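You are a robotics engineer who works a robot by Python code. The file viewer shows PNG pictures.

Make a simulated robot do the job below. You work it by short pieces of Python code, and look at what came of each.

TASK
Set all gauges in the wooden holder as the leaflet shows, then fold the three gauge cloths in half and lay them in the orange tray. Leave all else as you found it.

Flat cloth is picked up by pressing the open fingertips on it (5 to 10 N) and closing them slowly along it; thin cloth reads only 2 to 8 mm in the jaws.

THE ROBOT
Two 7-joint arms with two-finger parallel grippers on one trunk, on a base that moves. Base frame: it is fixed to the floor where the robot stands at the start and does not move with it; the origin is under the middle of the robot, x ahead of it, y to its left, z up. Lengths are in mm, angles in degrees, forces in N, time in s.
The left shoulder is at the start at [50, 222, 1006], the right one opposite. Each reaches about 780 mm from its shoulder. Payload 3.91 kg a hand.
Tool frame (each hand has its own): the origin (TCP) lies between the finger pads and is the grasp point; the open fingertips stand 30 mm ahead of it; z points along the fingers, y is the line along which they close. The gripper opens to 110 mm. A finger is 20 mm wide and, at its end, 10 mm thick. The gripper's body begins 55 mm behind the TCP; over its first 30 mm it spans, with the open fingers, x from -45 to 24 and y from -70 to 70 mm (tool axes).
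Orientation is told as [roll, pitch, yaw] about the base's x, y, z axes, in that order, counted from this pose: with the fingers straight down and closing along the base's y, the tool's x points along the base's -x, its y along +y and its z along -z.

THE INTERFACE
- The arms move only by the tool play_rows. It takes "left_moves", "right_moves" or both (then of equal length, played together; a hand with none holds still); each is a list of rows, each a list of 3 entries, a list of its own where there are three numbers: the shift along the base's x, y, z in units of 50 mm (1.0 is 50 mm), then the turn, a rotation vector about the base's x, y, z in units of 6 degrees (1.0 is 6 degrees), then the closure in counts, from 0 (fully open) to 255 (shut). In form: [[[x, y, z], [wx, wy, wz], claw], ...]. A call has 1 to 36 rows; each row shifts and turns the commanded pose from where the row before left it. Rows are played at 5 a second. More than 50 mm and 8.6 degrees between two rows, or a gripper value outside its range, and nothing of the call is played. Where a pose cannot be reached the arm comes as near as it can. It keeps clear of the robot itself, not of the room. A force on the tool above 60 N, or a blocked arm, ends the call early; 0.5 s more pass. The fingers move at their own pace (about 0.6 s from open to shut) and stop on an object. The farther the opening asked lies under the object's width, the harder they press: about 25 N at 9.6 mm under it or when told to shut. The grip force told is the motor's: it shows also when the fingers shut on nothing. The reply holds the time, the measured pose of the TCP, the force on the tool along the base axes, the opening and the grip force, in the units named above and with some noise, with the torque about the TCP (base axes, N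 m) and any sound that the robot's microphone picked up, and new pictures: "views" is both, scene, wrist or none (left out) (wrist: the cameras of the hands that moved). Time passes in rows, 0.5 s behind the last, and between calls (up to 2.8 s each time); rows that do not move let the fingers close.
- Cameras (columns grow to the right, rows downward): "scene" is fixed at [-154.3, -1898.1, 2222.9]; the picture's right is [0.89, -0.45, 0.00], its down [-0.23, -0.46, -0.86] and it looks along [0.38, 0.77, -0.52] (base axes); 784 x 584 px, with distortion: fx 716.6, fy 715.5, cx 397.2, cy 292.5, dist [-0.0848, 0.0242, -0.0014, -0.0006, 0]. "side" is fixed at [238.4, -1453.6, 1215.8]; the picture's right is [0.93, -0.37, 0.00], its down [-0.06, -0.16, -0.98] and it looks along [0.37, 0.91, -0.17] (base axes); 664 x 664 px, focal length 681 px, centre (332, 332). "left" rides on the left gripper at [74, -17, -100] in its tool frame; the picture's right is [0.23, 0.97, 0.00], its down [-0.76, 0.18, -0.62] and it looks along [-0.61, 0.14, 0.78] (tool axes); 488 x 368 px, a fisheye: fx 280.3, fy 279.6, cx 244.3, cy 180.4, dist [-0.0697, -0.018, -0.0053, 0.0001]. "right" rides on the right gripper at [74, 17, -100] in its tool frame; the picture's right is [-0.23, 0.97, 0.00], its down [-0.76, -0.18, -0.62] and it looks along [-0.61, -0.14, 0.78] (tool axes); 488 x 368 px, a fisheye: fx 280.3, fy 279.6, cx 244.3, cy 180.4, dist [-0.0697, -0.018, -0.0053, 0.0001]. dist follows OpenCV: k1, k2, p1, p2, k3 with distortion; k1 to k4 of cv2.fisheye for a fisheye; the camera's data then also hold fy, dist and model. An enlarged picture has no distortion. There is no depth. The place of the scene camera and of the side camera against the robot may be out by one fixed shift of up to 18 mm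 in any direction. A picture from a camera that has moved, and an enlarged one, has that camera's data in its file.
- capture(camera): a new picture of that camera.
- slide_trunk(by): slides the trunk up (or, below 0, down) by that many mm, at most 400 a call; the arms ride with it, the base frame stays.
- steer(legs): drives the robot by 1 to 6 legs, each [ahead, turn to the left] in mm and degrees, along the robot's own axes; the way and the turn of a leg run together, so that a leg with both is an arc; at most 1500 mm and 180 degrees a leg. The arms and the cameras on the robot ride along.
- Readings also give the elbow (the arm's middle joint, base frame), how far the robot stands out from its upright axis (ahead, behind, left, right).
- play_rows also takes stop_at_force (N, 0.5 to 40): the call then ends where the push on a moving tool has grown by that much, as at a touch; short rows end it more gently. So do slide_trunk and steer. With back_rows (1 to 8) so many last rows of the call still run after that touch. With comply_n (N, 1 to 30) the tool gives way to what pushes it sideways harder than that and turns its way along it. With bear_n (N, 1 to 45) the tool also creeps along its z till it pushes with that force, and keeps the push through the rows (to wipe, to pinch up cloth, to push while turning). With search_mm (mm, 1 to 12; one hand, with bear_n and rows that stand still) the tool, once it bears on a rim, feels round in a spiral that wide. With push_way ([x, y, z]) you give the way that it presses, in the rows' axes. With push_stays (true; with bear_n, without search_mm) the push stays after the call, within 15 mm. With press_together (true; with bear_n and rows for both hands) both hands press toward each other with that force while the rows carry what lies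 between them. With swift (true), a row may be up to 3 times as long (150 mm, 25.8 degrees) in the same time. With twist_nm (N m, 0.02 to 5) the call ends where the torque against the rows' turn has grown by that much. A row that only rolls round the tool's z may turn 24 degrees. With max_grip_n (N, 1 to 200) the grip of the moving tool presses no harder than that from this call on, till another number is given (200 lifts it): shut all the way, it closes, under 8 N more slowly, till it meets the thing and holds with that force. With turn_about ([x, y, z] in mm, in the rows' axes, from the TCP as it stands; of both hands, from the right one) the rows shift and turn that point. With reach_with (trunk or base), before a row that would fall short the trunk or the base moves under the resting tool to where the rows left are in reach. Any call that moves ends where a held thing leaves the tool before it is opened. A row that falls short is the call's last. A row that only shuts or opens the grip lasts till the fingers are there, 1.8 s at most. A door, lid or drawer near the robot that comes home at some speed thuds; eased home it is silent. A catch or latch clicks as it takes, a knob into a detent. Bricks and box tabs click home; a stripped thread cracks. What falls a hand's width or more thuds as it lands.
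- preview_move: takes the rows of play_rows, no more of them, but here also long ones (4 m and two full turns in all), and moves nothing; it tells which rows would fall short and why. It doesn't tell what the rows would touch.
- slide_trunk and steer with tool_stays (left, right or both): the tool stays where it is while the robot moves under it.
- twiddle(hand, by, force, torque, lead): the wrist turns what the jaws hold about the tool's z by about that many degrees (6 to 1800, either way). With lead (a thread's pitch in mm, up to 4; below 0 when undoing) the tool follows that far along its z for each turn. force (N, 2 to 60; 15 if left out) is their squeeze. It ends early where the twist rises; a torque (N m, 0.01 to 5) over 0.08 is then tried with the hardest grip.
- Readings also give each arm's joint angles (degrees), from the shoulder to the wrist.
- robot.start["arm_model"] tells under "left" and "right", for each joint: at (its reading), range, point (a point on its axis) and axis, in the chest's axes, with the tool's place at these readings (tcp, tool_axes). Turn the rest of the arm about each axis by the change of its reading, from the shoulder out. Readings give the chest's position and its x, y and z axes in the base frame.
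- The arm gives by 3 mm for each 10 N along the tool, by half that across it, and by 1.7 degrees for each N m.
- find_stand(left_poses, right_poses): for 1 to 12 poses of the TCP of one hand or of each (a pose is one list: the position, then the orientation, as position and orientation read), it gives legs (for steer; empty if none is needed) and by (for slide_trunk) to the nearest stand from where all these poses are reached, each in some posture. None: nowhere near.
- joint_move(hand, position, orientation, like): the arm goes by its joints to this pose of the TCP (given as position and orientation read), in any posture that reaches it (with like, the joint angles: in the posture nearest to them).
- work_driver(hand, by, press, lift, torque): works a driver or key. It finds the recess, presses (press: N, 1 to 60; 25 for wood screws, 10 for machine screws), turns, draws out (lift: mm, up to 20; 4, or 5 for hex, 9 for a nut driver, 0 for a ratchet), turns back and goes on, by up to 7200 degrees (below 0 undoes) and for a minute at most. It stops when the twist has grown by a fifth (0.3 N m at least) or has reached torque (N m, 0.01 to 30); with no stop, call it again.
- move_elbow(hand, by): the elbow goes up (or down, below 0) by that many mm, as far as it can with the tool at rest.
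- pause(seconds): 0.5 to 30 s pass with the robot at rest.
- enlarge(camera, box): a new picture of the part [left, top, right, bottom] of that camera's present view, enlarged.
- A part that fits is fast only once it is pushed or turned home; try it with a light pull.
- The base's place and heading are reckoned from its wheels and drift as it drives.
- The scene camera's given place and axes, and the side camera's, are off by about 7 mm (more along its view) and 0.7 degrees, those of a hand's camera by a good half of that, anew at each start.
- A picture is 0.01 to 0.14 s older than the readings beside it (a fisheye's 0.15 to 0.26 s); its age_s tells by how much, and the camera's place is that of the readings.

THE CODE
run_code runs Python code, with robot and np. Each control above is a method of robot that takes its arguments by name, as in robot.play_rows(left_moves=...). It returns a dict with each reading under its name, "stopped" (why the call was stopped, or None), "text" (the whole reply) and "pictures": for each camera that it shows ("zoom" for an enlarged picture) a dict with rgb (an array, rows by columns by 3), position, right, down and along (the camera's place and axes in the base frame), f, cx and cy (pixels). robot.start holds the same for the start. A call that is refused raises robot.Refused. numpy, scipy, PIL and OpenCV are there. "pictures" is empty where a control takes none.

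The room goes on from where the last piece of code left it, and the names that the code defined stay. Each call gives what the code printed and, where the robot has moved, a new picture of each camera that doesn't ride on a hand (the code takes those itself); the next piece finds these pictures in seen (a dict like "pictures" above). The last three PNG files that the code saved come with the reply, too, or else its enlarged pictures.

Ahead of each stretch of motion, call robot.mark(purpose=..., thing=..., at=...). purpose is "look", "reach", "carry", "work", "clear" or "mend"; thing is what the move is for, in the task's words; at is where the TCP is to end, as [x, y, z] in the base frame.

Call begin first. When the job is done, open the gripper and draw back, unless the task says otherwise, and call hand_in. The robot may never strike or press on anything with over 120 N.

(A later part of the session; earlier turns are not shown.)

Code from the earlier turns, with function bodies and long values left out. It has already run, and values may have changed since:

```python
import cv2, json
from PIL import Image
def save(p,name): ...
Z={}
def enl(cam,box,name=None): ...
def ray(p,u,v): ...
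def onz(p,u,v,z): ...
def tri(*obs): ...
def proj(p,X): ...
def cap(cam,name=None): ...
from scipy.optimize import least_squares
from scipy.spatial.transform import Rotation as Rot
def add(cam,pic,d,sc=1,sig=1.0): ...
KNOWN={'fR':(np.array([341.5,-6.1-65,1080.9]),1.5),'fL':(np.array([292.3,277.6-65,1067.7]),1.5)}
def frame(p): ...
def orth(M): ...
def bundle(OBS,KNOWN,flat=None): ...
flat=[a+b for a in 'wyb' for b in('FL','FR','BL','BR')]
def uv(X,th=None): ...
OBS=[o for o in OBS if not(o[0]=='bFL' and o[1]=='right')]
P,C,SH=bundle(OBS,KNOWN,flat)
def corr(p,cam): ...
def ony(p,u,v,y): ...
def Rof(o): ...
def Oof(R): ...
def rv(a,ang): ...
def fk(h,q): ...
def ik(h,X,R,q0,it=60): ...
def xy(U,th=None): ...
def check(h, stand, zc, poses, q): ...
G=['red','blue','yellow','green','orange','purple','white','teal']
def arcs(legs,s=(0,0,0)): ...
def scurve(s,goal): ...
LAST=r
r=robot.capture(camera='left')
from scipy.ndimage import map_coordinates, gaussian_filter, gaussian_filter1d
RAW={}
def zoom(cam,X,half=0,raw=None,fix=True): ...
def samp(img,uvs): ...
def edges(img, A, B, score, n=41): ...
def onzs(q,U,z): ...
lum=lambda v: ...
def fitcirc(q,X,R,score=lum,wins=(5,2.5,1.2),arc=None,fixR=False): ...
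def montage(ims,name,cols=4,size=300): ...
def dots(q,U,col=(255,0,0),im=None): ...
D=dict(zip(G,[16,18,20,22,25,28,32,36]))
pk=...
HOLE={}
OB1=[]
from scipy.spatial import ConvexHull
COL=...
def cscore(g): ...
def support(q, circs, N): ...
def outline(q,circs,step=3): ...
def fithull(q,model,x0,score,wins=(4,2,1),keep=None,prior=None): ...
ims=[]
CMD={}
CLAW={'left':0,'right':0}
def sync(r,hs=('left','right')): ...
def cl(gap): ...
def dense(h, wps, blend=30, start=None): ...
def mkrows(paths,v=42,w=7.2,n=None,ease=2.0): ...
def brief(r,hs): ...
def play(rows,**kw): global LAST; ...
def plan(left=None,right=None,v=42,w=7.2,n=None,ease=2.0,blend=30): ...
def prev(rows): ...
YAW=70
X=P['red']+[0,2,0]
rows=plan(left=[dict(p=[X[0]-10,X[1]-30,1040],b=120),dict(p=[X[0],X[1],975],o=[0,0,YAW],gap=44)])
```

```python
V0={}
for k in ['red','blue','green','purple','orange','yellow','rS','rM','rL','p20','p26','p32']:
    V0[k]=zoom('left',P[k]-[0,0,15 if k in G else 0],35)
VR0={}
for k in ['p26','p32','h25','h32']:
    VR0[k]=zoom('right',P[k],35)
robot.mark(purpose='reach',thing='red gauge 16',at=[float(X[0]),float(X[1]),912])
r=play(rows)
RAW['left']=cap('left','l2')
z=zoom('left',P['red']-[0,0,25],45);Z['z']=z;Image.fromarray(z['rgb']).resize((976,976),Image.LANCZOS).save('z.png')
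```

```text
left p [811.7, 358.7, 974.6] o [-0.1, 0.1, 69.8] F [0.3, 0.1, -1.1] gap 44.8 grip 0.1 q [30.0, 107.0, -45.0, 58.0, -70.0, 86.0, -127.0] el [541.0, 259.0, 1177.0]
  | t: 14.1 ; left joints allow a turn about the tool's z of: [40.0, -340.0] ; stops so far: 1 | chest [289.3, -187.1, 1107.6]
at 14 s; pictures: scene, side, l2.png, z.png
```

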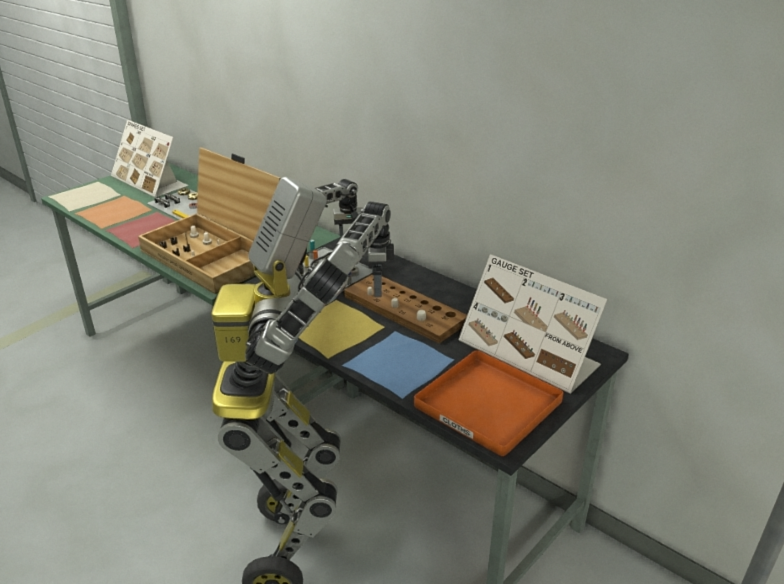

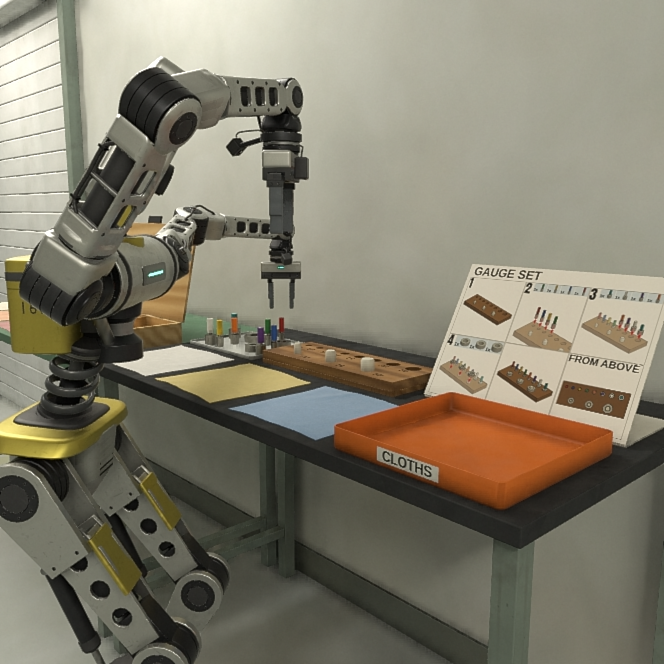

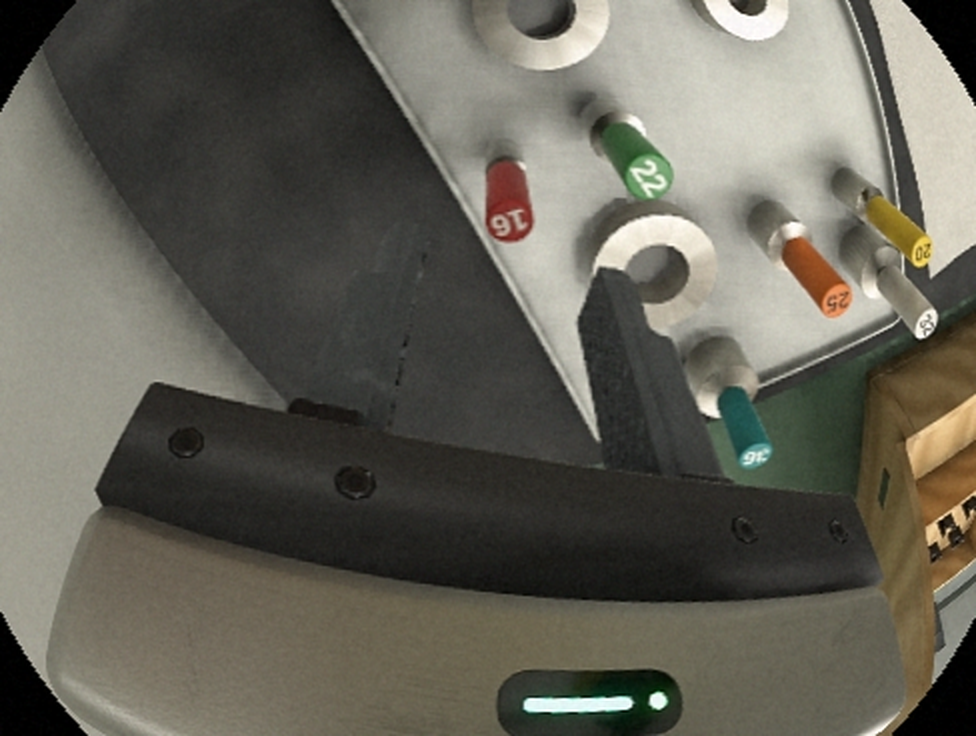

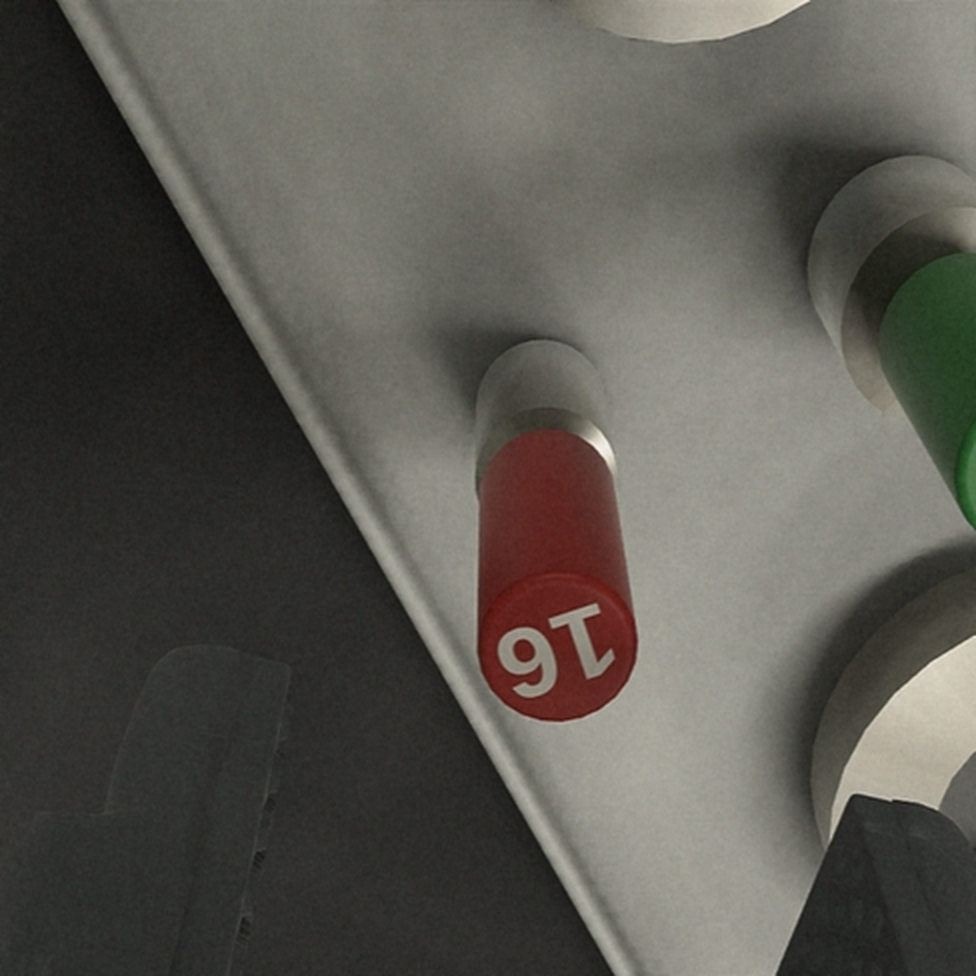

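```python
HR={g:7+0.1*(D[g]-16) for g in G}
ZB,ZT=877.0,917.0
def hmodel(x,y,R,zb,zt,A=None):
    f=0.5  # fillet
    return [((x,y,zb),R-f),((x,y,zb+f),R),((x,y,zt-f),R),((x,y,zt),R-f)]
def fithandle(z,g,X,dz=0,wins=(4,2,1),freeR=True,cam='left'):
    q=corr(z,cam)
    m=lambda s:hmodel(X[0]+s[0],X[1]+s[1],HR[g]+(s[2] if freeR else 0),ZB+dz,ZT+dz)
    s,e,E=fithull(q,m,[0,0,0],cscore(g),wins,prior=lambda s:[s[2]*0.01])
    return np.array([X[0]+s[0],X[1]+s[1],(ZB+ZT)/2+dz]),HR[g]+s[2],e,E,q
V1={};ims=[]
for g in ['red','green','orange','yellow','teal','white']:
    V1[g]=zoom('left',P[g]-[0,0,20],35)
for k in ['rL','rM','rS']: V1[k]=zoom('left',P[k]*[1,1,1],45) if k=='rL' else robot.enlarge(camera='left',box=[230,0,320,60] if k=='rM' else [335,0,405,50])['pictures']['zoom']
for g in G:
    for nm,V in(('V0',V0),('V1',V1)):
        if g in V:
            X,R,e,E,q=fithandle(V[g],g,P[g]+[0,2,0]);print(g,nm,X,round(R,2),round(HR[g],2),round(e,2),q['f']);ims.append(dots(q,E))
ims+=[V1[k]['rgb'] for k in ['rL','rM','rS']]
montage(ims,'m',5,260)
```

```text
red V0 [812.29 359.98 897.  ] 7.22 7.0 0.33 614.5
red V1 [807.64 355.7  897.  ] 4.89 7.0 0.09 1169.5
blue V0 [753.42 240.6  897.  ] 7.3 7.2 0.2 765.1
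yellow V0 [636.04 373.25 897.  ] 7.85 7.4 0.26 325.2
yellow V1 [636.99 369.26 897.  ] 7.32 7.4 0.14 563.9
green V0 [766.89 345.98 897.  ] 6.72 7.6 0.36 266.4
green V1 [764.72 343.51 897.  ] 5.2 7.6 0.49 962.0
orange V0 [684.48 398.7  897.  ] 7.55 7.9 0.38 300.2
orange V1 [682.1  398.23 897.  ] 7.6 7.9 0.45 946.9
purple V0 [710.13 218.94 897.  ] 8.35 8.2 0.19 738.2
white V1 [617.84 417.23 897.  ] 7.65 8.6 0.35 746.2
teal V1 [707.27 479.05 897.  ] 10.99 9.0 0.32 1418.9
at 14 s; pictures: m.png
```

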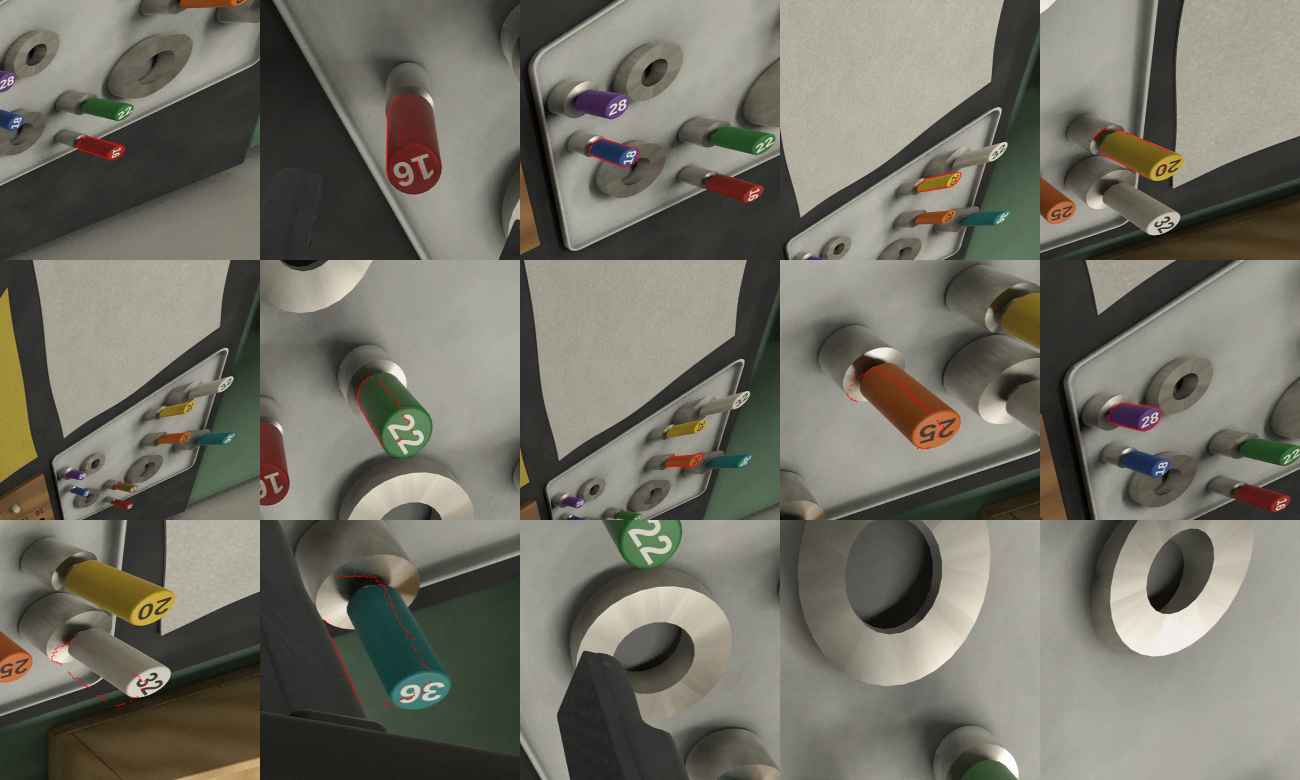

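```python
from scipy.ndimage import label, binary_fill_holes, binary_opening
HUE=dict(red=(178,9),blue=(109,10),yellow=(24,7),green=(66,14),orange=(10,6),purple=(140,14),teal=(92,8))
def cmask(rgb,g):
    hsv=cv2.cvtColor(cv2.GaussianBlur(rgb,(0,0),1),cv2.COLOR_RGB2HSV).astype(int);h0,w=HUE[g]
    return (np.abs((hsv[...,0]-h0+90)%180-90)<=w)&(hsv[...,1]>(120 if g in('yellow','orange','teal') else 85))&(hsv[...,2]>35)
def fithandle(z,g,X,dz=0,cam='left',freez=False):
    q=corr(z,cam);X=np.array(X,float)
    m=lambda s:hmodel(X[0]+s[0],X[1]+s[1],HR[g]+s[2],ZB+dz+(s[3] if freez else 0),ZT+dz+(s[3] if freez else 0))
    s0=np.zeros(4 if freez else 3)
    if g!='white':
        lb,n=label(binary_opening(binary_fill_holes(cmask(q['rgb'],g)),iterations=2));mk=np.zeros(lb.shape,np.uint8)
        cv2.fillConvexPoly(mk,outline(q,m(s0))[0].astype(np.int32),1);i=np.argmax(np.bincount(lb[(mk>0)&(lb>0)]))
        pts=np.argwhere(lb==i)[:,::-1];a=np.linspace(0,2*np.pi,48,endpoint=False);N=np.stack([np.cos(a),np.sin(a)],1);hh=(pts@N.T).max(0)
        s0[:2]=least_squares(lambda s:hh-support(q,m(np.r_[s,0,0]),N),[0,0],loss='soft_l1').x
    s,e,E=fithull(q,m,s0,cscore(g),(1.5,1) if g!='white' else (2.5,1.5,1),prior=lambda s:[s[2]*0.01])
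    return np.array([X[0]+s[0],X[1]+s[1],(ZB+ZT)/2+dz+(s[3] if freez else 0)]),HR[g]+s[2],e,E,q
ims=[];FIT={}
for g in G[:6]+['teal']:
    for nm,V in(('V0',V0),('V1',V1)):
        if g in V:
            X,R,e,E,q=fithandle(V[g],g,P[g]+[0,2,0]);print(g,nm,X,round(R,2),round(HR[g],2),round(e,2),q['f']);ims.append(dots(q,E));FIT[g,nm]=(V[g],proj(q,X)[0])
montage(ims,'m',4,300)
```

```text
red V0 [812.31 360.03 897.  ] 7.18 7.0 0.36 614.5
red V1 [805.28 357.3  897.  ] 7.46 7.0 0.07 1169.5
blue V0 [753.44 240.67 897.  ] 7.3 7.2 0.19 765.1
yellow V0 [636.03 373.54 897.  ] 7.87 7.4 0.33 325.2
yellow V1 [629.59 372.64 897.  ] 8.05 7.4 0.26 563.9
green V0 [765.98 343.44 897.  ] 6.4 7.6 0.2 266.4
green V1 [760.67 345.07 897.  ] 7.94 7.6 0.09 962.0
orange V0 [684.14 396.65 897.  ] 7.54 7.9 0.32 300.2
orange V1 [676.72 396.74 897.  ] 8.21 7.9 0.08 946.9
purple V0 [710.19 219.04 897.  ] 8.33 8.2 0.2 738.2
teal V1 [697.59 483.95 897.  ] 9.31 9.0 0.09 1418.9
at 14 s; pictures: m.png
```

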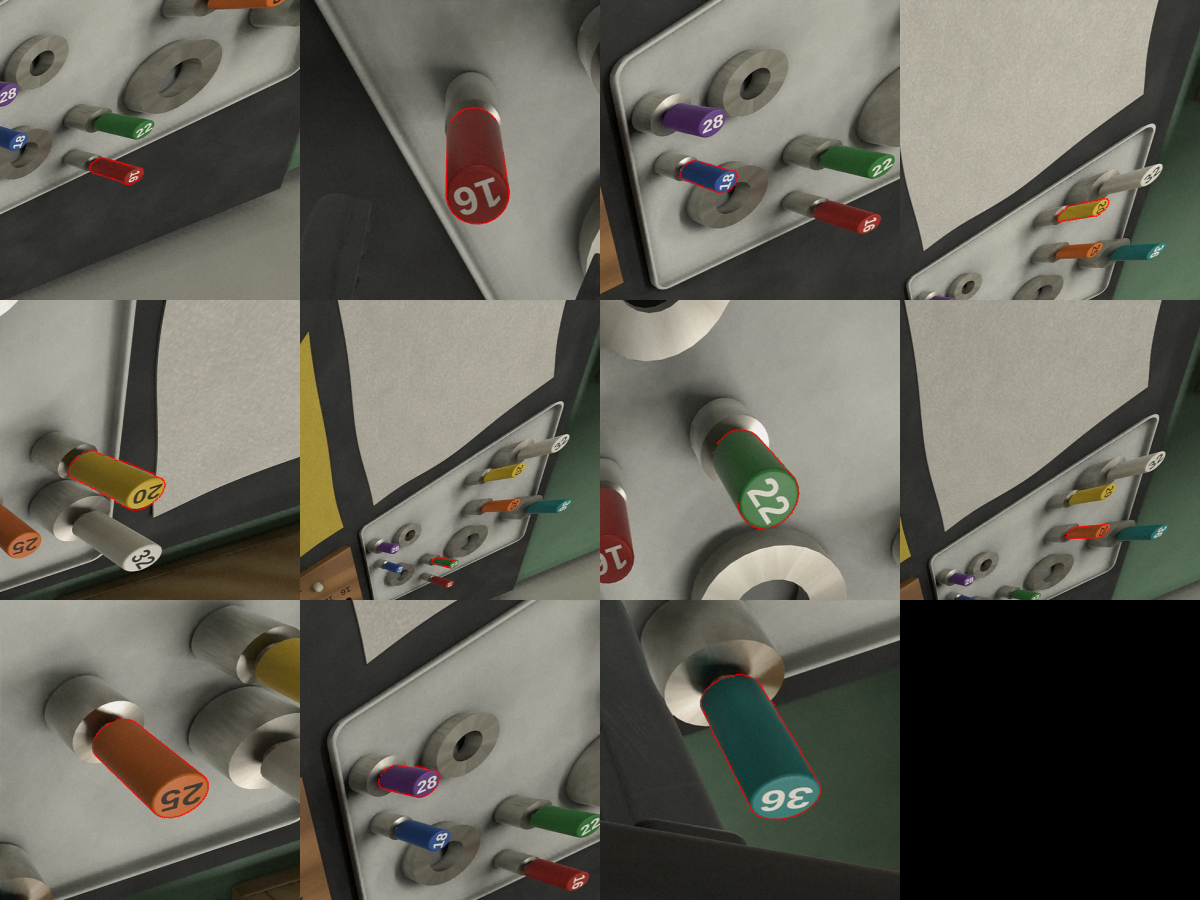

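```python
RAW['side']=seen['side'];RAW['scene']=seen['scene']
z=enl('side',[235,245,330,340],'s_f1');q=corr(z,'side');print(z['f'])
p,R=np.array(LAST['left_position']),Rof(LAST['left_orientation'])
pts=[p+R@np.array([x,s*y,30]) for s in(-1,1) for y in(22.4,32.4) for x in(-10,10)]
print(proj(q,pts));print(proj(q,P['red']))
Image.fromarray(z['rgb']).resize((1328,1328),Image.LANCZOS).save('s_f1.png')
z=enl('left',[160,90,350,250],'l_f1');q=corr(z,'left');print(proj(q,pts)*2)
im=cv2.resize((255*(z['rgb']/255.)**0.55).astype(np.uint8),(976,976),interpolation=cv2.INTER_CUBIC)
Image.fromarray(dots(q,proj(q,pts)*2+.5,im=im)).save('l_f1.png')
```

```text
4762.5
[[377.88 435.87]
 [376.13 442.7 ]
 [402.37 435.79]
 [400.88 442.62]
 [268.06 436.23]
 [265.2  443.07]
 [243.54 436.32]
 [240.41 443.16]]
[[324.16 507.07]]
[[221.88 364.96]
 [247.74 208.34]
 [136.09 347.13]
 [154.73 187.36]
 [587.47 440.97]
 [642.46 297.39]
 [665.13 457.11]
 [725.95 316.23]]
at 14 s; pictures: s_f1.png, l_f1.png
```

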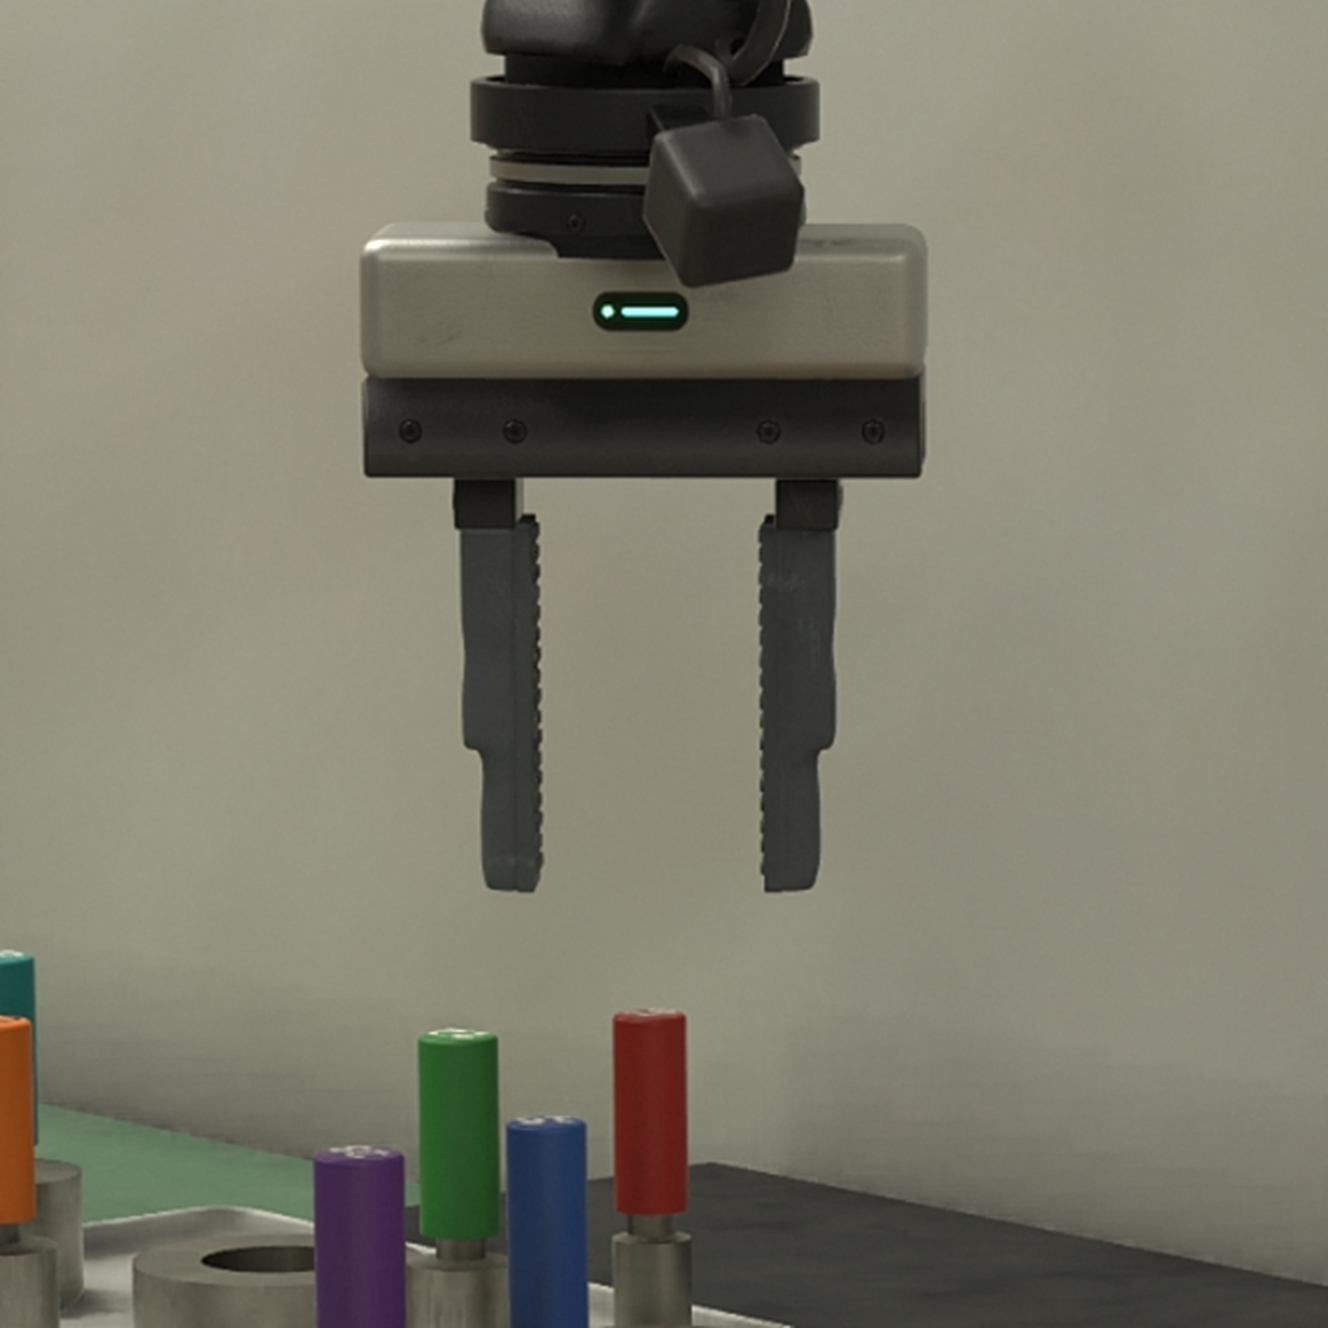

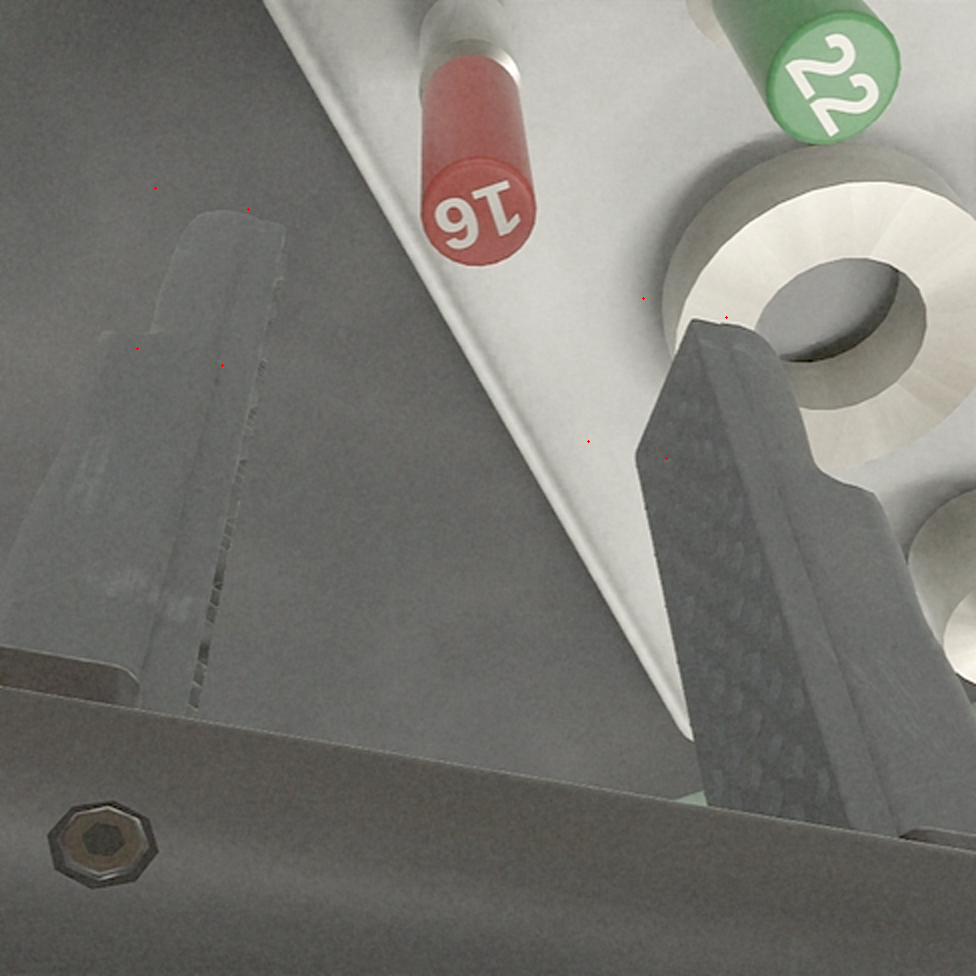

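```python
def PRE(k,cam,p,u,v,sig,old=False,view=None,kind=None):
    o,d=ray(p,u,v);F=orth(frame(p));return dict(k=k,cam=cam,o=o,F=F,dc=F.T@d,s=sig/p['f'],old=old or cam in('scene','side'),view=view,kind=kind)
B=[PRE(k,c,p,u,v,s,old=True,view=('o'+c if c in('left','right') else None)) for k,c,p,u,v,s in OBS]
B+=[PRE(k,c,p,u,v,0.7,view='v0') for k,c,p,u,v,s in OB1]
for (g,nm),(z,c) in FIT.items():
    if nm=='V1' or g in('red','blue','purple','yellow'): B.append(PRE(g,'left',z,*c,1.2 if nm=='V1' else 1.0,view=nm.lower(),kind=('off',np.array([0,0,-20.]))))
h2=lambda u,v:(u/2-.25,v/2-.25)
for k,n,u,v in [('c1','lz_h1',601,147),('c3','lz_h1',715,613),('p20','lz_h1',359,488),('p26','lz_h2',725,206),('p32','lz_h2',288,459),('yBL','lz_tray',201,686),('wBR','lz_tray',292,621),('wBL','lz_tray',836,233),('yFL','lz_tray',96,96),('teal','lz_tray',867,621),('white','lz_tray',855,434),('rS','lz_tray',402,708),('rL','lz_tray',584,723)]:
    B.append(PRE(k,'left',Z[n],*h2(u,v),1.2,view='v0'))
for k,u,v in [('yBR',483,152),('bBL',446,181),('bFR',116,159)]: B.append(PRE(k,'left',Z['l1'],*h2(u,v),0.7,view='v0'))
for k,u,v in [('bFR',415,168),('bBR',649,289),('bBL',790,98),('yBR',808,64),('h32',874,240),('h28',900,202),('h25',921,170),('h22',939,141)]: B.append(PRE(k,'right',Z['r1'],*h2(u,v),0.6,view='r1'))
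T2=(np.array(LAST['left_position']),Rof(LAST['left_orientation']));T1=(np.array([674.9,-69.2,1197.7]),Rof([0,-.1,-26.5]));TR1=(np.array([592.2,-344.8,1210.4]),Rof([0,0,-26.5]))
for u,v,sx,sy in [(283,223,1,-1),(693,320,1,1),(637,456,-1,1)]: B.append(PRE(None,'left',Z['l_f1'],*h2(u,v),1.5,kind=('tip',T2,sx,sy,44.8)))
for u,v,sx,sy in [(307,205,1,-1),(305,269,-1,-1),(700,295,1,1),(678,350,-1,1)]: B.append(PRE(None,'left',Z['l1'],*h2(u,v),1.0,kind=('tip',T1,sx,sy,110)))
for u,v,sx,sy in [(293,290,1,-1),(319,343,-1,-1),(723,204,1,1),(724,265,-1,1)]: B.append(PRE(None,'right',Z['r1'],*h2(u,v),1.0,kind=('tip',TR1,sx,sy,110)))
for u,v,sx,sy in [(765,892,1,-1),(534,892,1,1)]: B.append(PRE(None,'side',Z['s_f1'],*h2(u,v),1.5,kind=('tip',T2,sx,sy,44.8)))
B.append(PRE('red','side',Z['s_f1'],*h2(649.5,1013),1.0))
for k in ['h20','h22','h28']: P[k]=HOLE[int(k[1:])].copy()
for k,u,v in [('h20',316,175.5),('h22',375.5,203),('h28',508.5,264)]: B.append(PRE(k,'scene',Z['c_hold'],u,v,1))
def bundle2(B,verbose=True):
    global C,SH,P,T0,VE
    names=sorted({b['k'] for b in B if b['k']});cams=['left','right','scene','side'];views=sorted({b['view'] for b in B if b['view']});nv=len(views)
    ci=np.array([cams.index(b['cam']) for b in B]);O=np.array([b['o'] for b in B]);F=np.array([b['F'] for b in B]);DC=np.array([b['dc'] for b in B]);S=np.array([b['s'] for b in B]);old=np.array([b['old'] for b in B])
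    vi=np.array([views.index(b['view']) if b['view'] else nv for b in B]);ki=np.array([names.index(b['k']) if b['k'] else 0 for b in B])
    off=np.array([b['kind'][1] if b['kind'] and b['kind'][0]=='off' else [0,0,0] for b in B],float);tips=[(i,b['kind']) for i,b in enumerate(B) if b['kind'] and b['kind'][0]=='tip']
    grp=[[names.index(k) for k in g if k in names] for g in(flat,['h%d'%d for d in D.values()]+['c1','c2','c3'],G,['p20','p26','p32'])]
    def un(x): return x[:24].reshape(4,6),x[24:27],x[27:30],x[30:33],x[33:37],x[37:37+6*nv].reshape(-1,6),x[37+6*nv:].reshape(-1,3)
    def res(x):
        c,sh,t0,tp,zg,ve,X=un(x);Rc=Rot.from_rotvec(np.radians(c[:,3:])).as_matrix();Rz=rv([0,0,1],t0[2]);v=np.vstack([ve,np.zeros(6)])
        o=O+np.einsum('nij,nj->ni',F,c[ci,:3])+np.outer(ci>=2,sh)+v[vi,:3];d=np.einsum('nij,njk,nk->ni',F,Rc[ci],DC);d=d+np.cross(np.radians(v[vi,3:]),d)
        o[old]=o[old]@Rz.T+[t0[0],t0[1],0];d[old]=d[old]@Rz.T
        W=X[ki]+off
        for i,(_,T,sx,sy,gap) in tips: W[i]=T[0]+T[1]@np.array([sx*tp[0],sy*(gap/2+tp[1]),tp[2]])
        w=W-o;r=np.cross(w/np.linalg.norm(w,axis=1)[:,None],d)/S[:,None]
        return np.r_[r.ravel(),(c/np.array([[3.5,3.5,5,.3,.3,.3]]*2+[[6,6,9,.5,.5,.5]]*2)).ravel(),sh/10,t0/[10,10,1],(tp-[9.5,.7,30])/[1,.7,.5],(ve/[.4,.4,.4,.08,.08,.08]).ravel(),
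            np.concatenate([(X[g,2]-z)/s for g,z,s in zip(grp,zg,(.7,.2,.2,.3))]),np.concatenate([(X[names.index(k)]-(Rz@p+[t0[0],t0[1],0]))/s for k,(p,s) in KNOWN.items()])]
    x0=np.r_[np.ravel([C[c] for c in cams]),SH,0,0,0,9.5,.7,30,840,870,917,897,np.zeros(6*nv),np.ravel([P[k] for k in names])]
    s=least_squares(res,x0,loss='soft_l1',max_nfev=60);c,sh,t0,tp,zg,ve,X=un(s.x)
    sd=np.sqrt(np.diag(np.linalg.inv(s.jac.T@s.jac)))
    C=dict(zip(cams,c));SH=sh;T0=t0;P.update(zip(names,X));VE=dict(zip(views,ve))
    print('cost',round(s.cost,1),'n',len(B),'sh',sh,'t0',t0,'tip',tp,'z',zg,sd[33:37]);print('left',c[0],sd[:6]);print('right',c[1],sd[6:12])
    if verbose:
        for i,b in enumerate(B):
            e=np.linalg.norm(s.fun[3*i:3*i+3])
            if e>2.2: print('  res',b['k'],b['cam'],b['view'],round(e,1))
        for k in VE: print(k,VE[k])
def corr(p,cam):
    q=dict(p); F=orth(frame(p)); c=C[cam]
    o=np.array(p['position'])+F@c[:3];F2=F@Rot.from_rotvec(np.radians(c[3:])).as_matrix()
    if cam in('scene','side'):
        Rz=rv([0,0,1],T0[2]);o=Rz@(o+SH)+[T0[0],T0[1],0];F2=Rz@F2
    q['position']=o;q['right'],q['down'],q['along']=F2.T
    return q
bundle2(B)
for k in G+['h%d'%d for d in D.values()]+['p20','p26','p32','rS','rM','rL']: print(k,P[k])
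for g in ['red','green','orange','teal']:
    X,R,e,E,q=fithandle(V1[g],g,P[g],dz=P['red'][2]-917);print(g,X,round(R,2),e)
```

```text
cost 40.9 n 142 sh [ -2.3  -13.63  -2.63] t0 [-0.73  2.78  0.05] tip [ 9.44  1.04 30.02] z [841.31 872.08 918.69 897.98] [1.05 0.89 0.67 0.9 ]
left [-5.11  0.01 -0.3  -0.04  0.03 -0.53] [0.41 0.57 0.81 0.14 0.13 0.11]
right [-4.59 -0.14 11.83 -0.08 -0.35 -0.18] [0.57 0.65 0.96 0.18 0.16 0.11]
  res None left None 2.3
  res None left None 2.6
oleft [ 0.12  0.03  0.12 -0.02 -0.05  0.02]
oright [-0.06 -0.05 -0.09 -0.05  0.03  0.02]
r1 [ 0.04 -0.02  0.03  0.   -0.03 -0.02]
v0 [ 0.11  0.11  0.1   0.05 -0.04 -0.01]
v1 [-0.12 -0.07 -0.04 -0.03  0.02  0.  ]
red [809.61 354.39 918.71]
blue [751.39 236.19 918.71]
yellow [635.56 369.98 918.7 ]
green [765.68 342.38 918.68]
orange [682.75 393.46 918.65]
purple [708.54 214.66 918.69]
white [617.22 409.04 918.66]
teal [703.58 479.19 918.72]
h16 [823.11 163.5  872.07]
h18 [838.65 122.79 872.11]
h20 [854.82  80.22 872.1 ]
h22 [871.76  35.81 872.09]
h25 [889.56 -10.97 872.08]
h28 [908.48 -60.6  872.07]
h32 [ 928.62 -113.47  872.11]
h36 [ 950.2  -170.1   872.05]
p20 [763.83  80.01 897.95]
p26 [806.44 -32.56 898.04]
p32 [ 849.23 -144.11  897.94]
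rS [703.96 278.76 862.12]
rM [790.25 292.82 861.59]
rL [745.89 410.88 862.85]
red [809.83 354.48 898.71] 7.31 0.04582168167220063
green [766.   342.43 898.71] 7.83 0.08890416880176383
orange [683.24 393.41 898.71] 8.09 0.07666924488097238
teal [703.77 479.31 898.71] 9.16 0.08892456023375887
at 14 s; pictures: none, as the robot has not moved
```

```python
ZB,ZT=878.7,918.7
HR={g:7.2+0.1*(D[g]-16) for g in G}
ZG=914
def still(h,n,gap=None,frm=None):
    c0=CLAW[h] if frm is None else frm; c1=c0 if gap is None else cl(gap)
    return [[[0,0,0],[0,0,0],float(c0+(c1-c0)*(i+1)/n)] for i in range(n)]
def grasp(g,X):
    robot.mark(purpose='reach',thing=f'{g} gauge {D[g]}',at=[float(X[0]),float(X[1]),ZG])
    rows=plan(left=[dict(p=[X[0],X[1],950],b=12),dict(p=[X[0],X[1],ZG],o=[0,0,YAW],gap=2*HR[g]+14)],v=22,ease=1.5)
    c=rows['left'][-1][2]
    rows['left']+=still('left',1,frm=c)+[[[0,0,0],[0,0,0],cl(x)] for x in(2*HR[g]+4,2*HR[g]-4,2*HR[g]-11,2*HR[g]-11)]
    return play(rows)
r=grasp('red',[809.8,354.5])
RAW['left']=cap('left','l3')
def show(z,name='z',gam=0.7,U=None):
    im=cv2.resize((255*(z['rgb']/255.)**gam).astype(np.uint8),None,fx=2,fy=2,interpolation=cv2.INTER_CUBIC)
    if U is not None: dots(z,np.array(U)*2+.5,im=im)
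    Image.fromarray(im).save(name+'.png')
z=zoom('left',[809.8,354.5,875],30);Z['red_g']=z;q=corr(z,'left')
show(z,U=np.vstack([support(q,[((809.8,354.5,844.4),8),((809.8,354.5,873.7),8),((809.8,354.5,ZB),7.2),((809.8,354.5,ZT),7.2)],None)[::4]]))
```

```text
left p [809.5, 354.5, 913.4] o [0.0, 0.1, 69.7] F [0.7, 0.1, -0.5] gap 14.1 grip 24.5 q [31.0, 105.0, -56.0, 61.0, -67.0, 76.0, -126.0] el [544.0, 260.0, 1165.0]
  | t: 16.6 ; left joints allow a turn about the tool's z of: [40.0, -340.0] ; stops so far: 1 | chest [289.4, -187.1, 1107.6]
at 17 s; pictures: scene, side, l3.png, z.png
```

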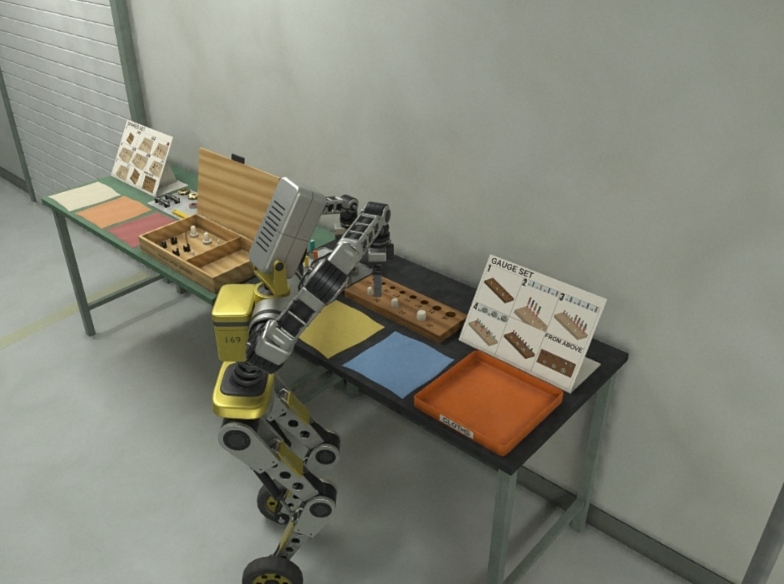

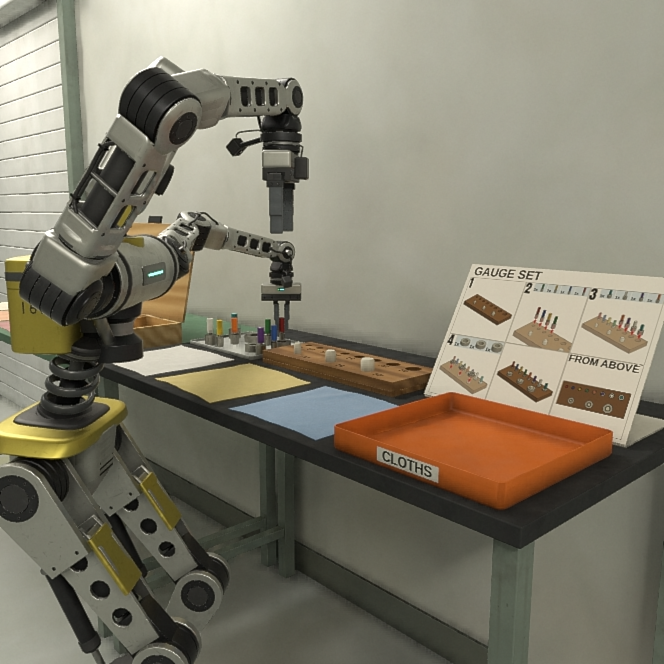

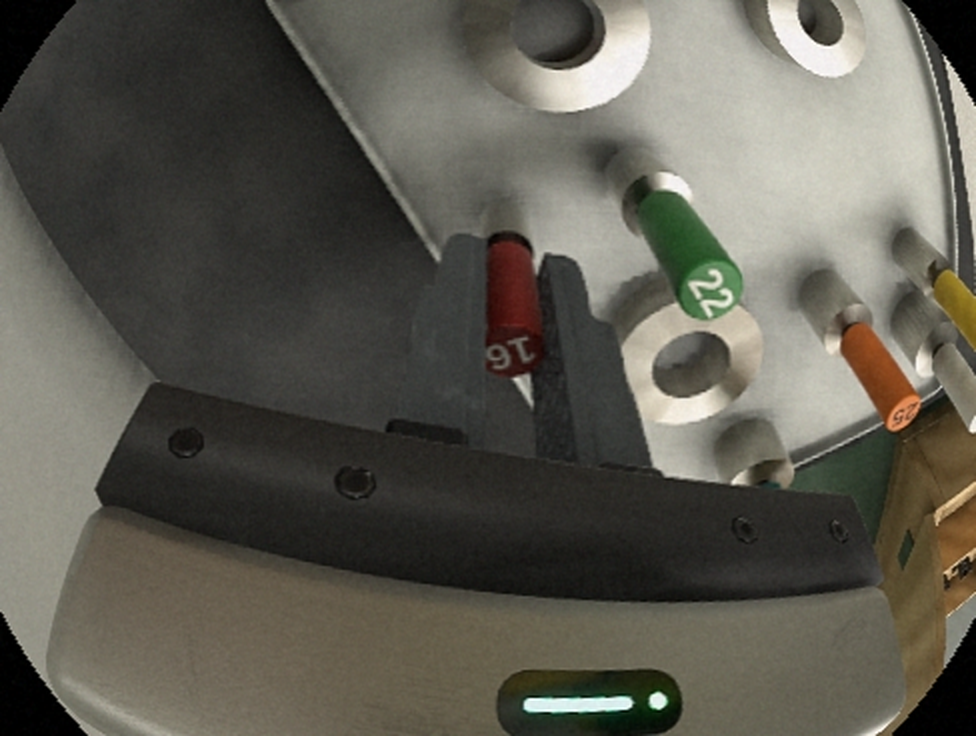

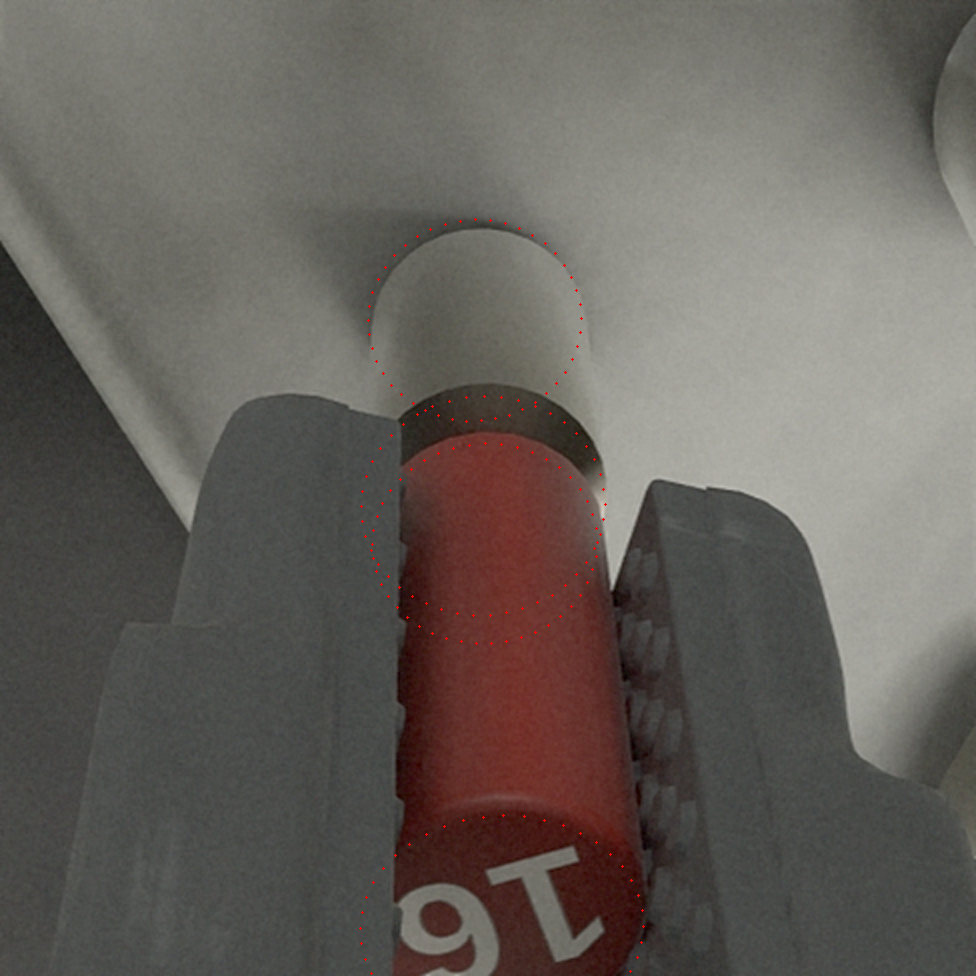

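```python
for g in ['green','orange']:
    z=zoom('left',P[g]-[0,0,20],35);X,R,e,E,q=fithandle(z,g,P[g]);print(g,X,R,e);B.append(PRE(g,'left',z,*proj(q,X)[0],1.5,view='v2',kind=('off',np.array([0,0,-20.]))))
V2={'rM':robot.enlarge(camera='left',box=[225,0,335,70])['pictures']['zoom'],'rS':robot.enlarge(camera='left',box=[365,0,440,50])['pictures']['zoom'],'rL':zoom('left',P['rL'],40)}
ZH=872.1;LB=68.5
def carry(g,Xh,zc):
    p=CMD['left'][0];zh=ZH+LB+11
    robot.mark(purpose='carry',thing=f'{g} gauge {D[g]}',at=[float(Xh[0]),float(Xh[1]),922])
    return plan(left=[dict(p=[p[0],p[1],zc],b=min(45,zc-p[2]-22)),dict(p=[Xh[0],Xh[1],zc],b=max(0,min(45,zc-zh))),dict(p=[Xh[0],Xh[1],zh],o=[0,0,YAW])],v=40)
rows=carry('red',P['h16'],968);r=play(rows)
RAW['left']=cap('left','l4')
z=zoom('left',P['h16']+[0,0,5],25);q=corr(z,'left');Z['z']=z
p,R=np.array(r['left_position']),Rof(r['left_orientation'])
show(z,U=support(q,[(P['h16'],8.7),(p+R[:,2]*LB,8)],None)[::4])
```

```text
green [765.32 341.85 898.7 ] 7.7121646563330435 0.06741120481670643
orange [682.42 393.11 898.7 ] 8.010681636416077 0.0778617671944821
left p [822.8, 163.8, 951.3] o [0.1, 0.2, 69.8] F [0.1, -0.4, -0.7] gap 14.1 grip 23.9 q [24.0, 106.0, -32.0, 94.0, -76.0, 82.0, -88.0] el [551.0, 254.0, 1179.0]
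  | t: 18.9 ; left joints allow a turn about the tool's z of: [80.0, -300.0] ; stops so far: 1 | chest [289.5, -187.1, 1107.6]
at 19 s; pictures: scene, side, l4.png, z.png
```

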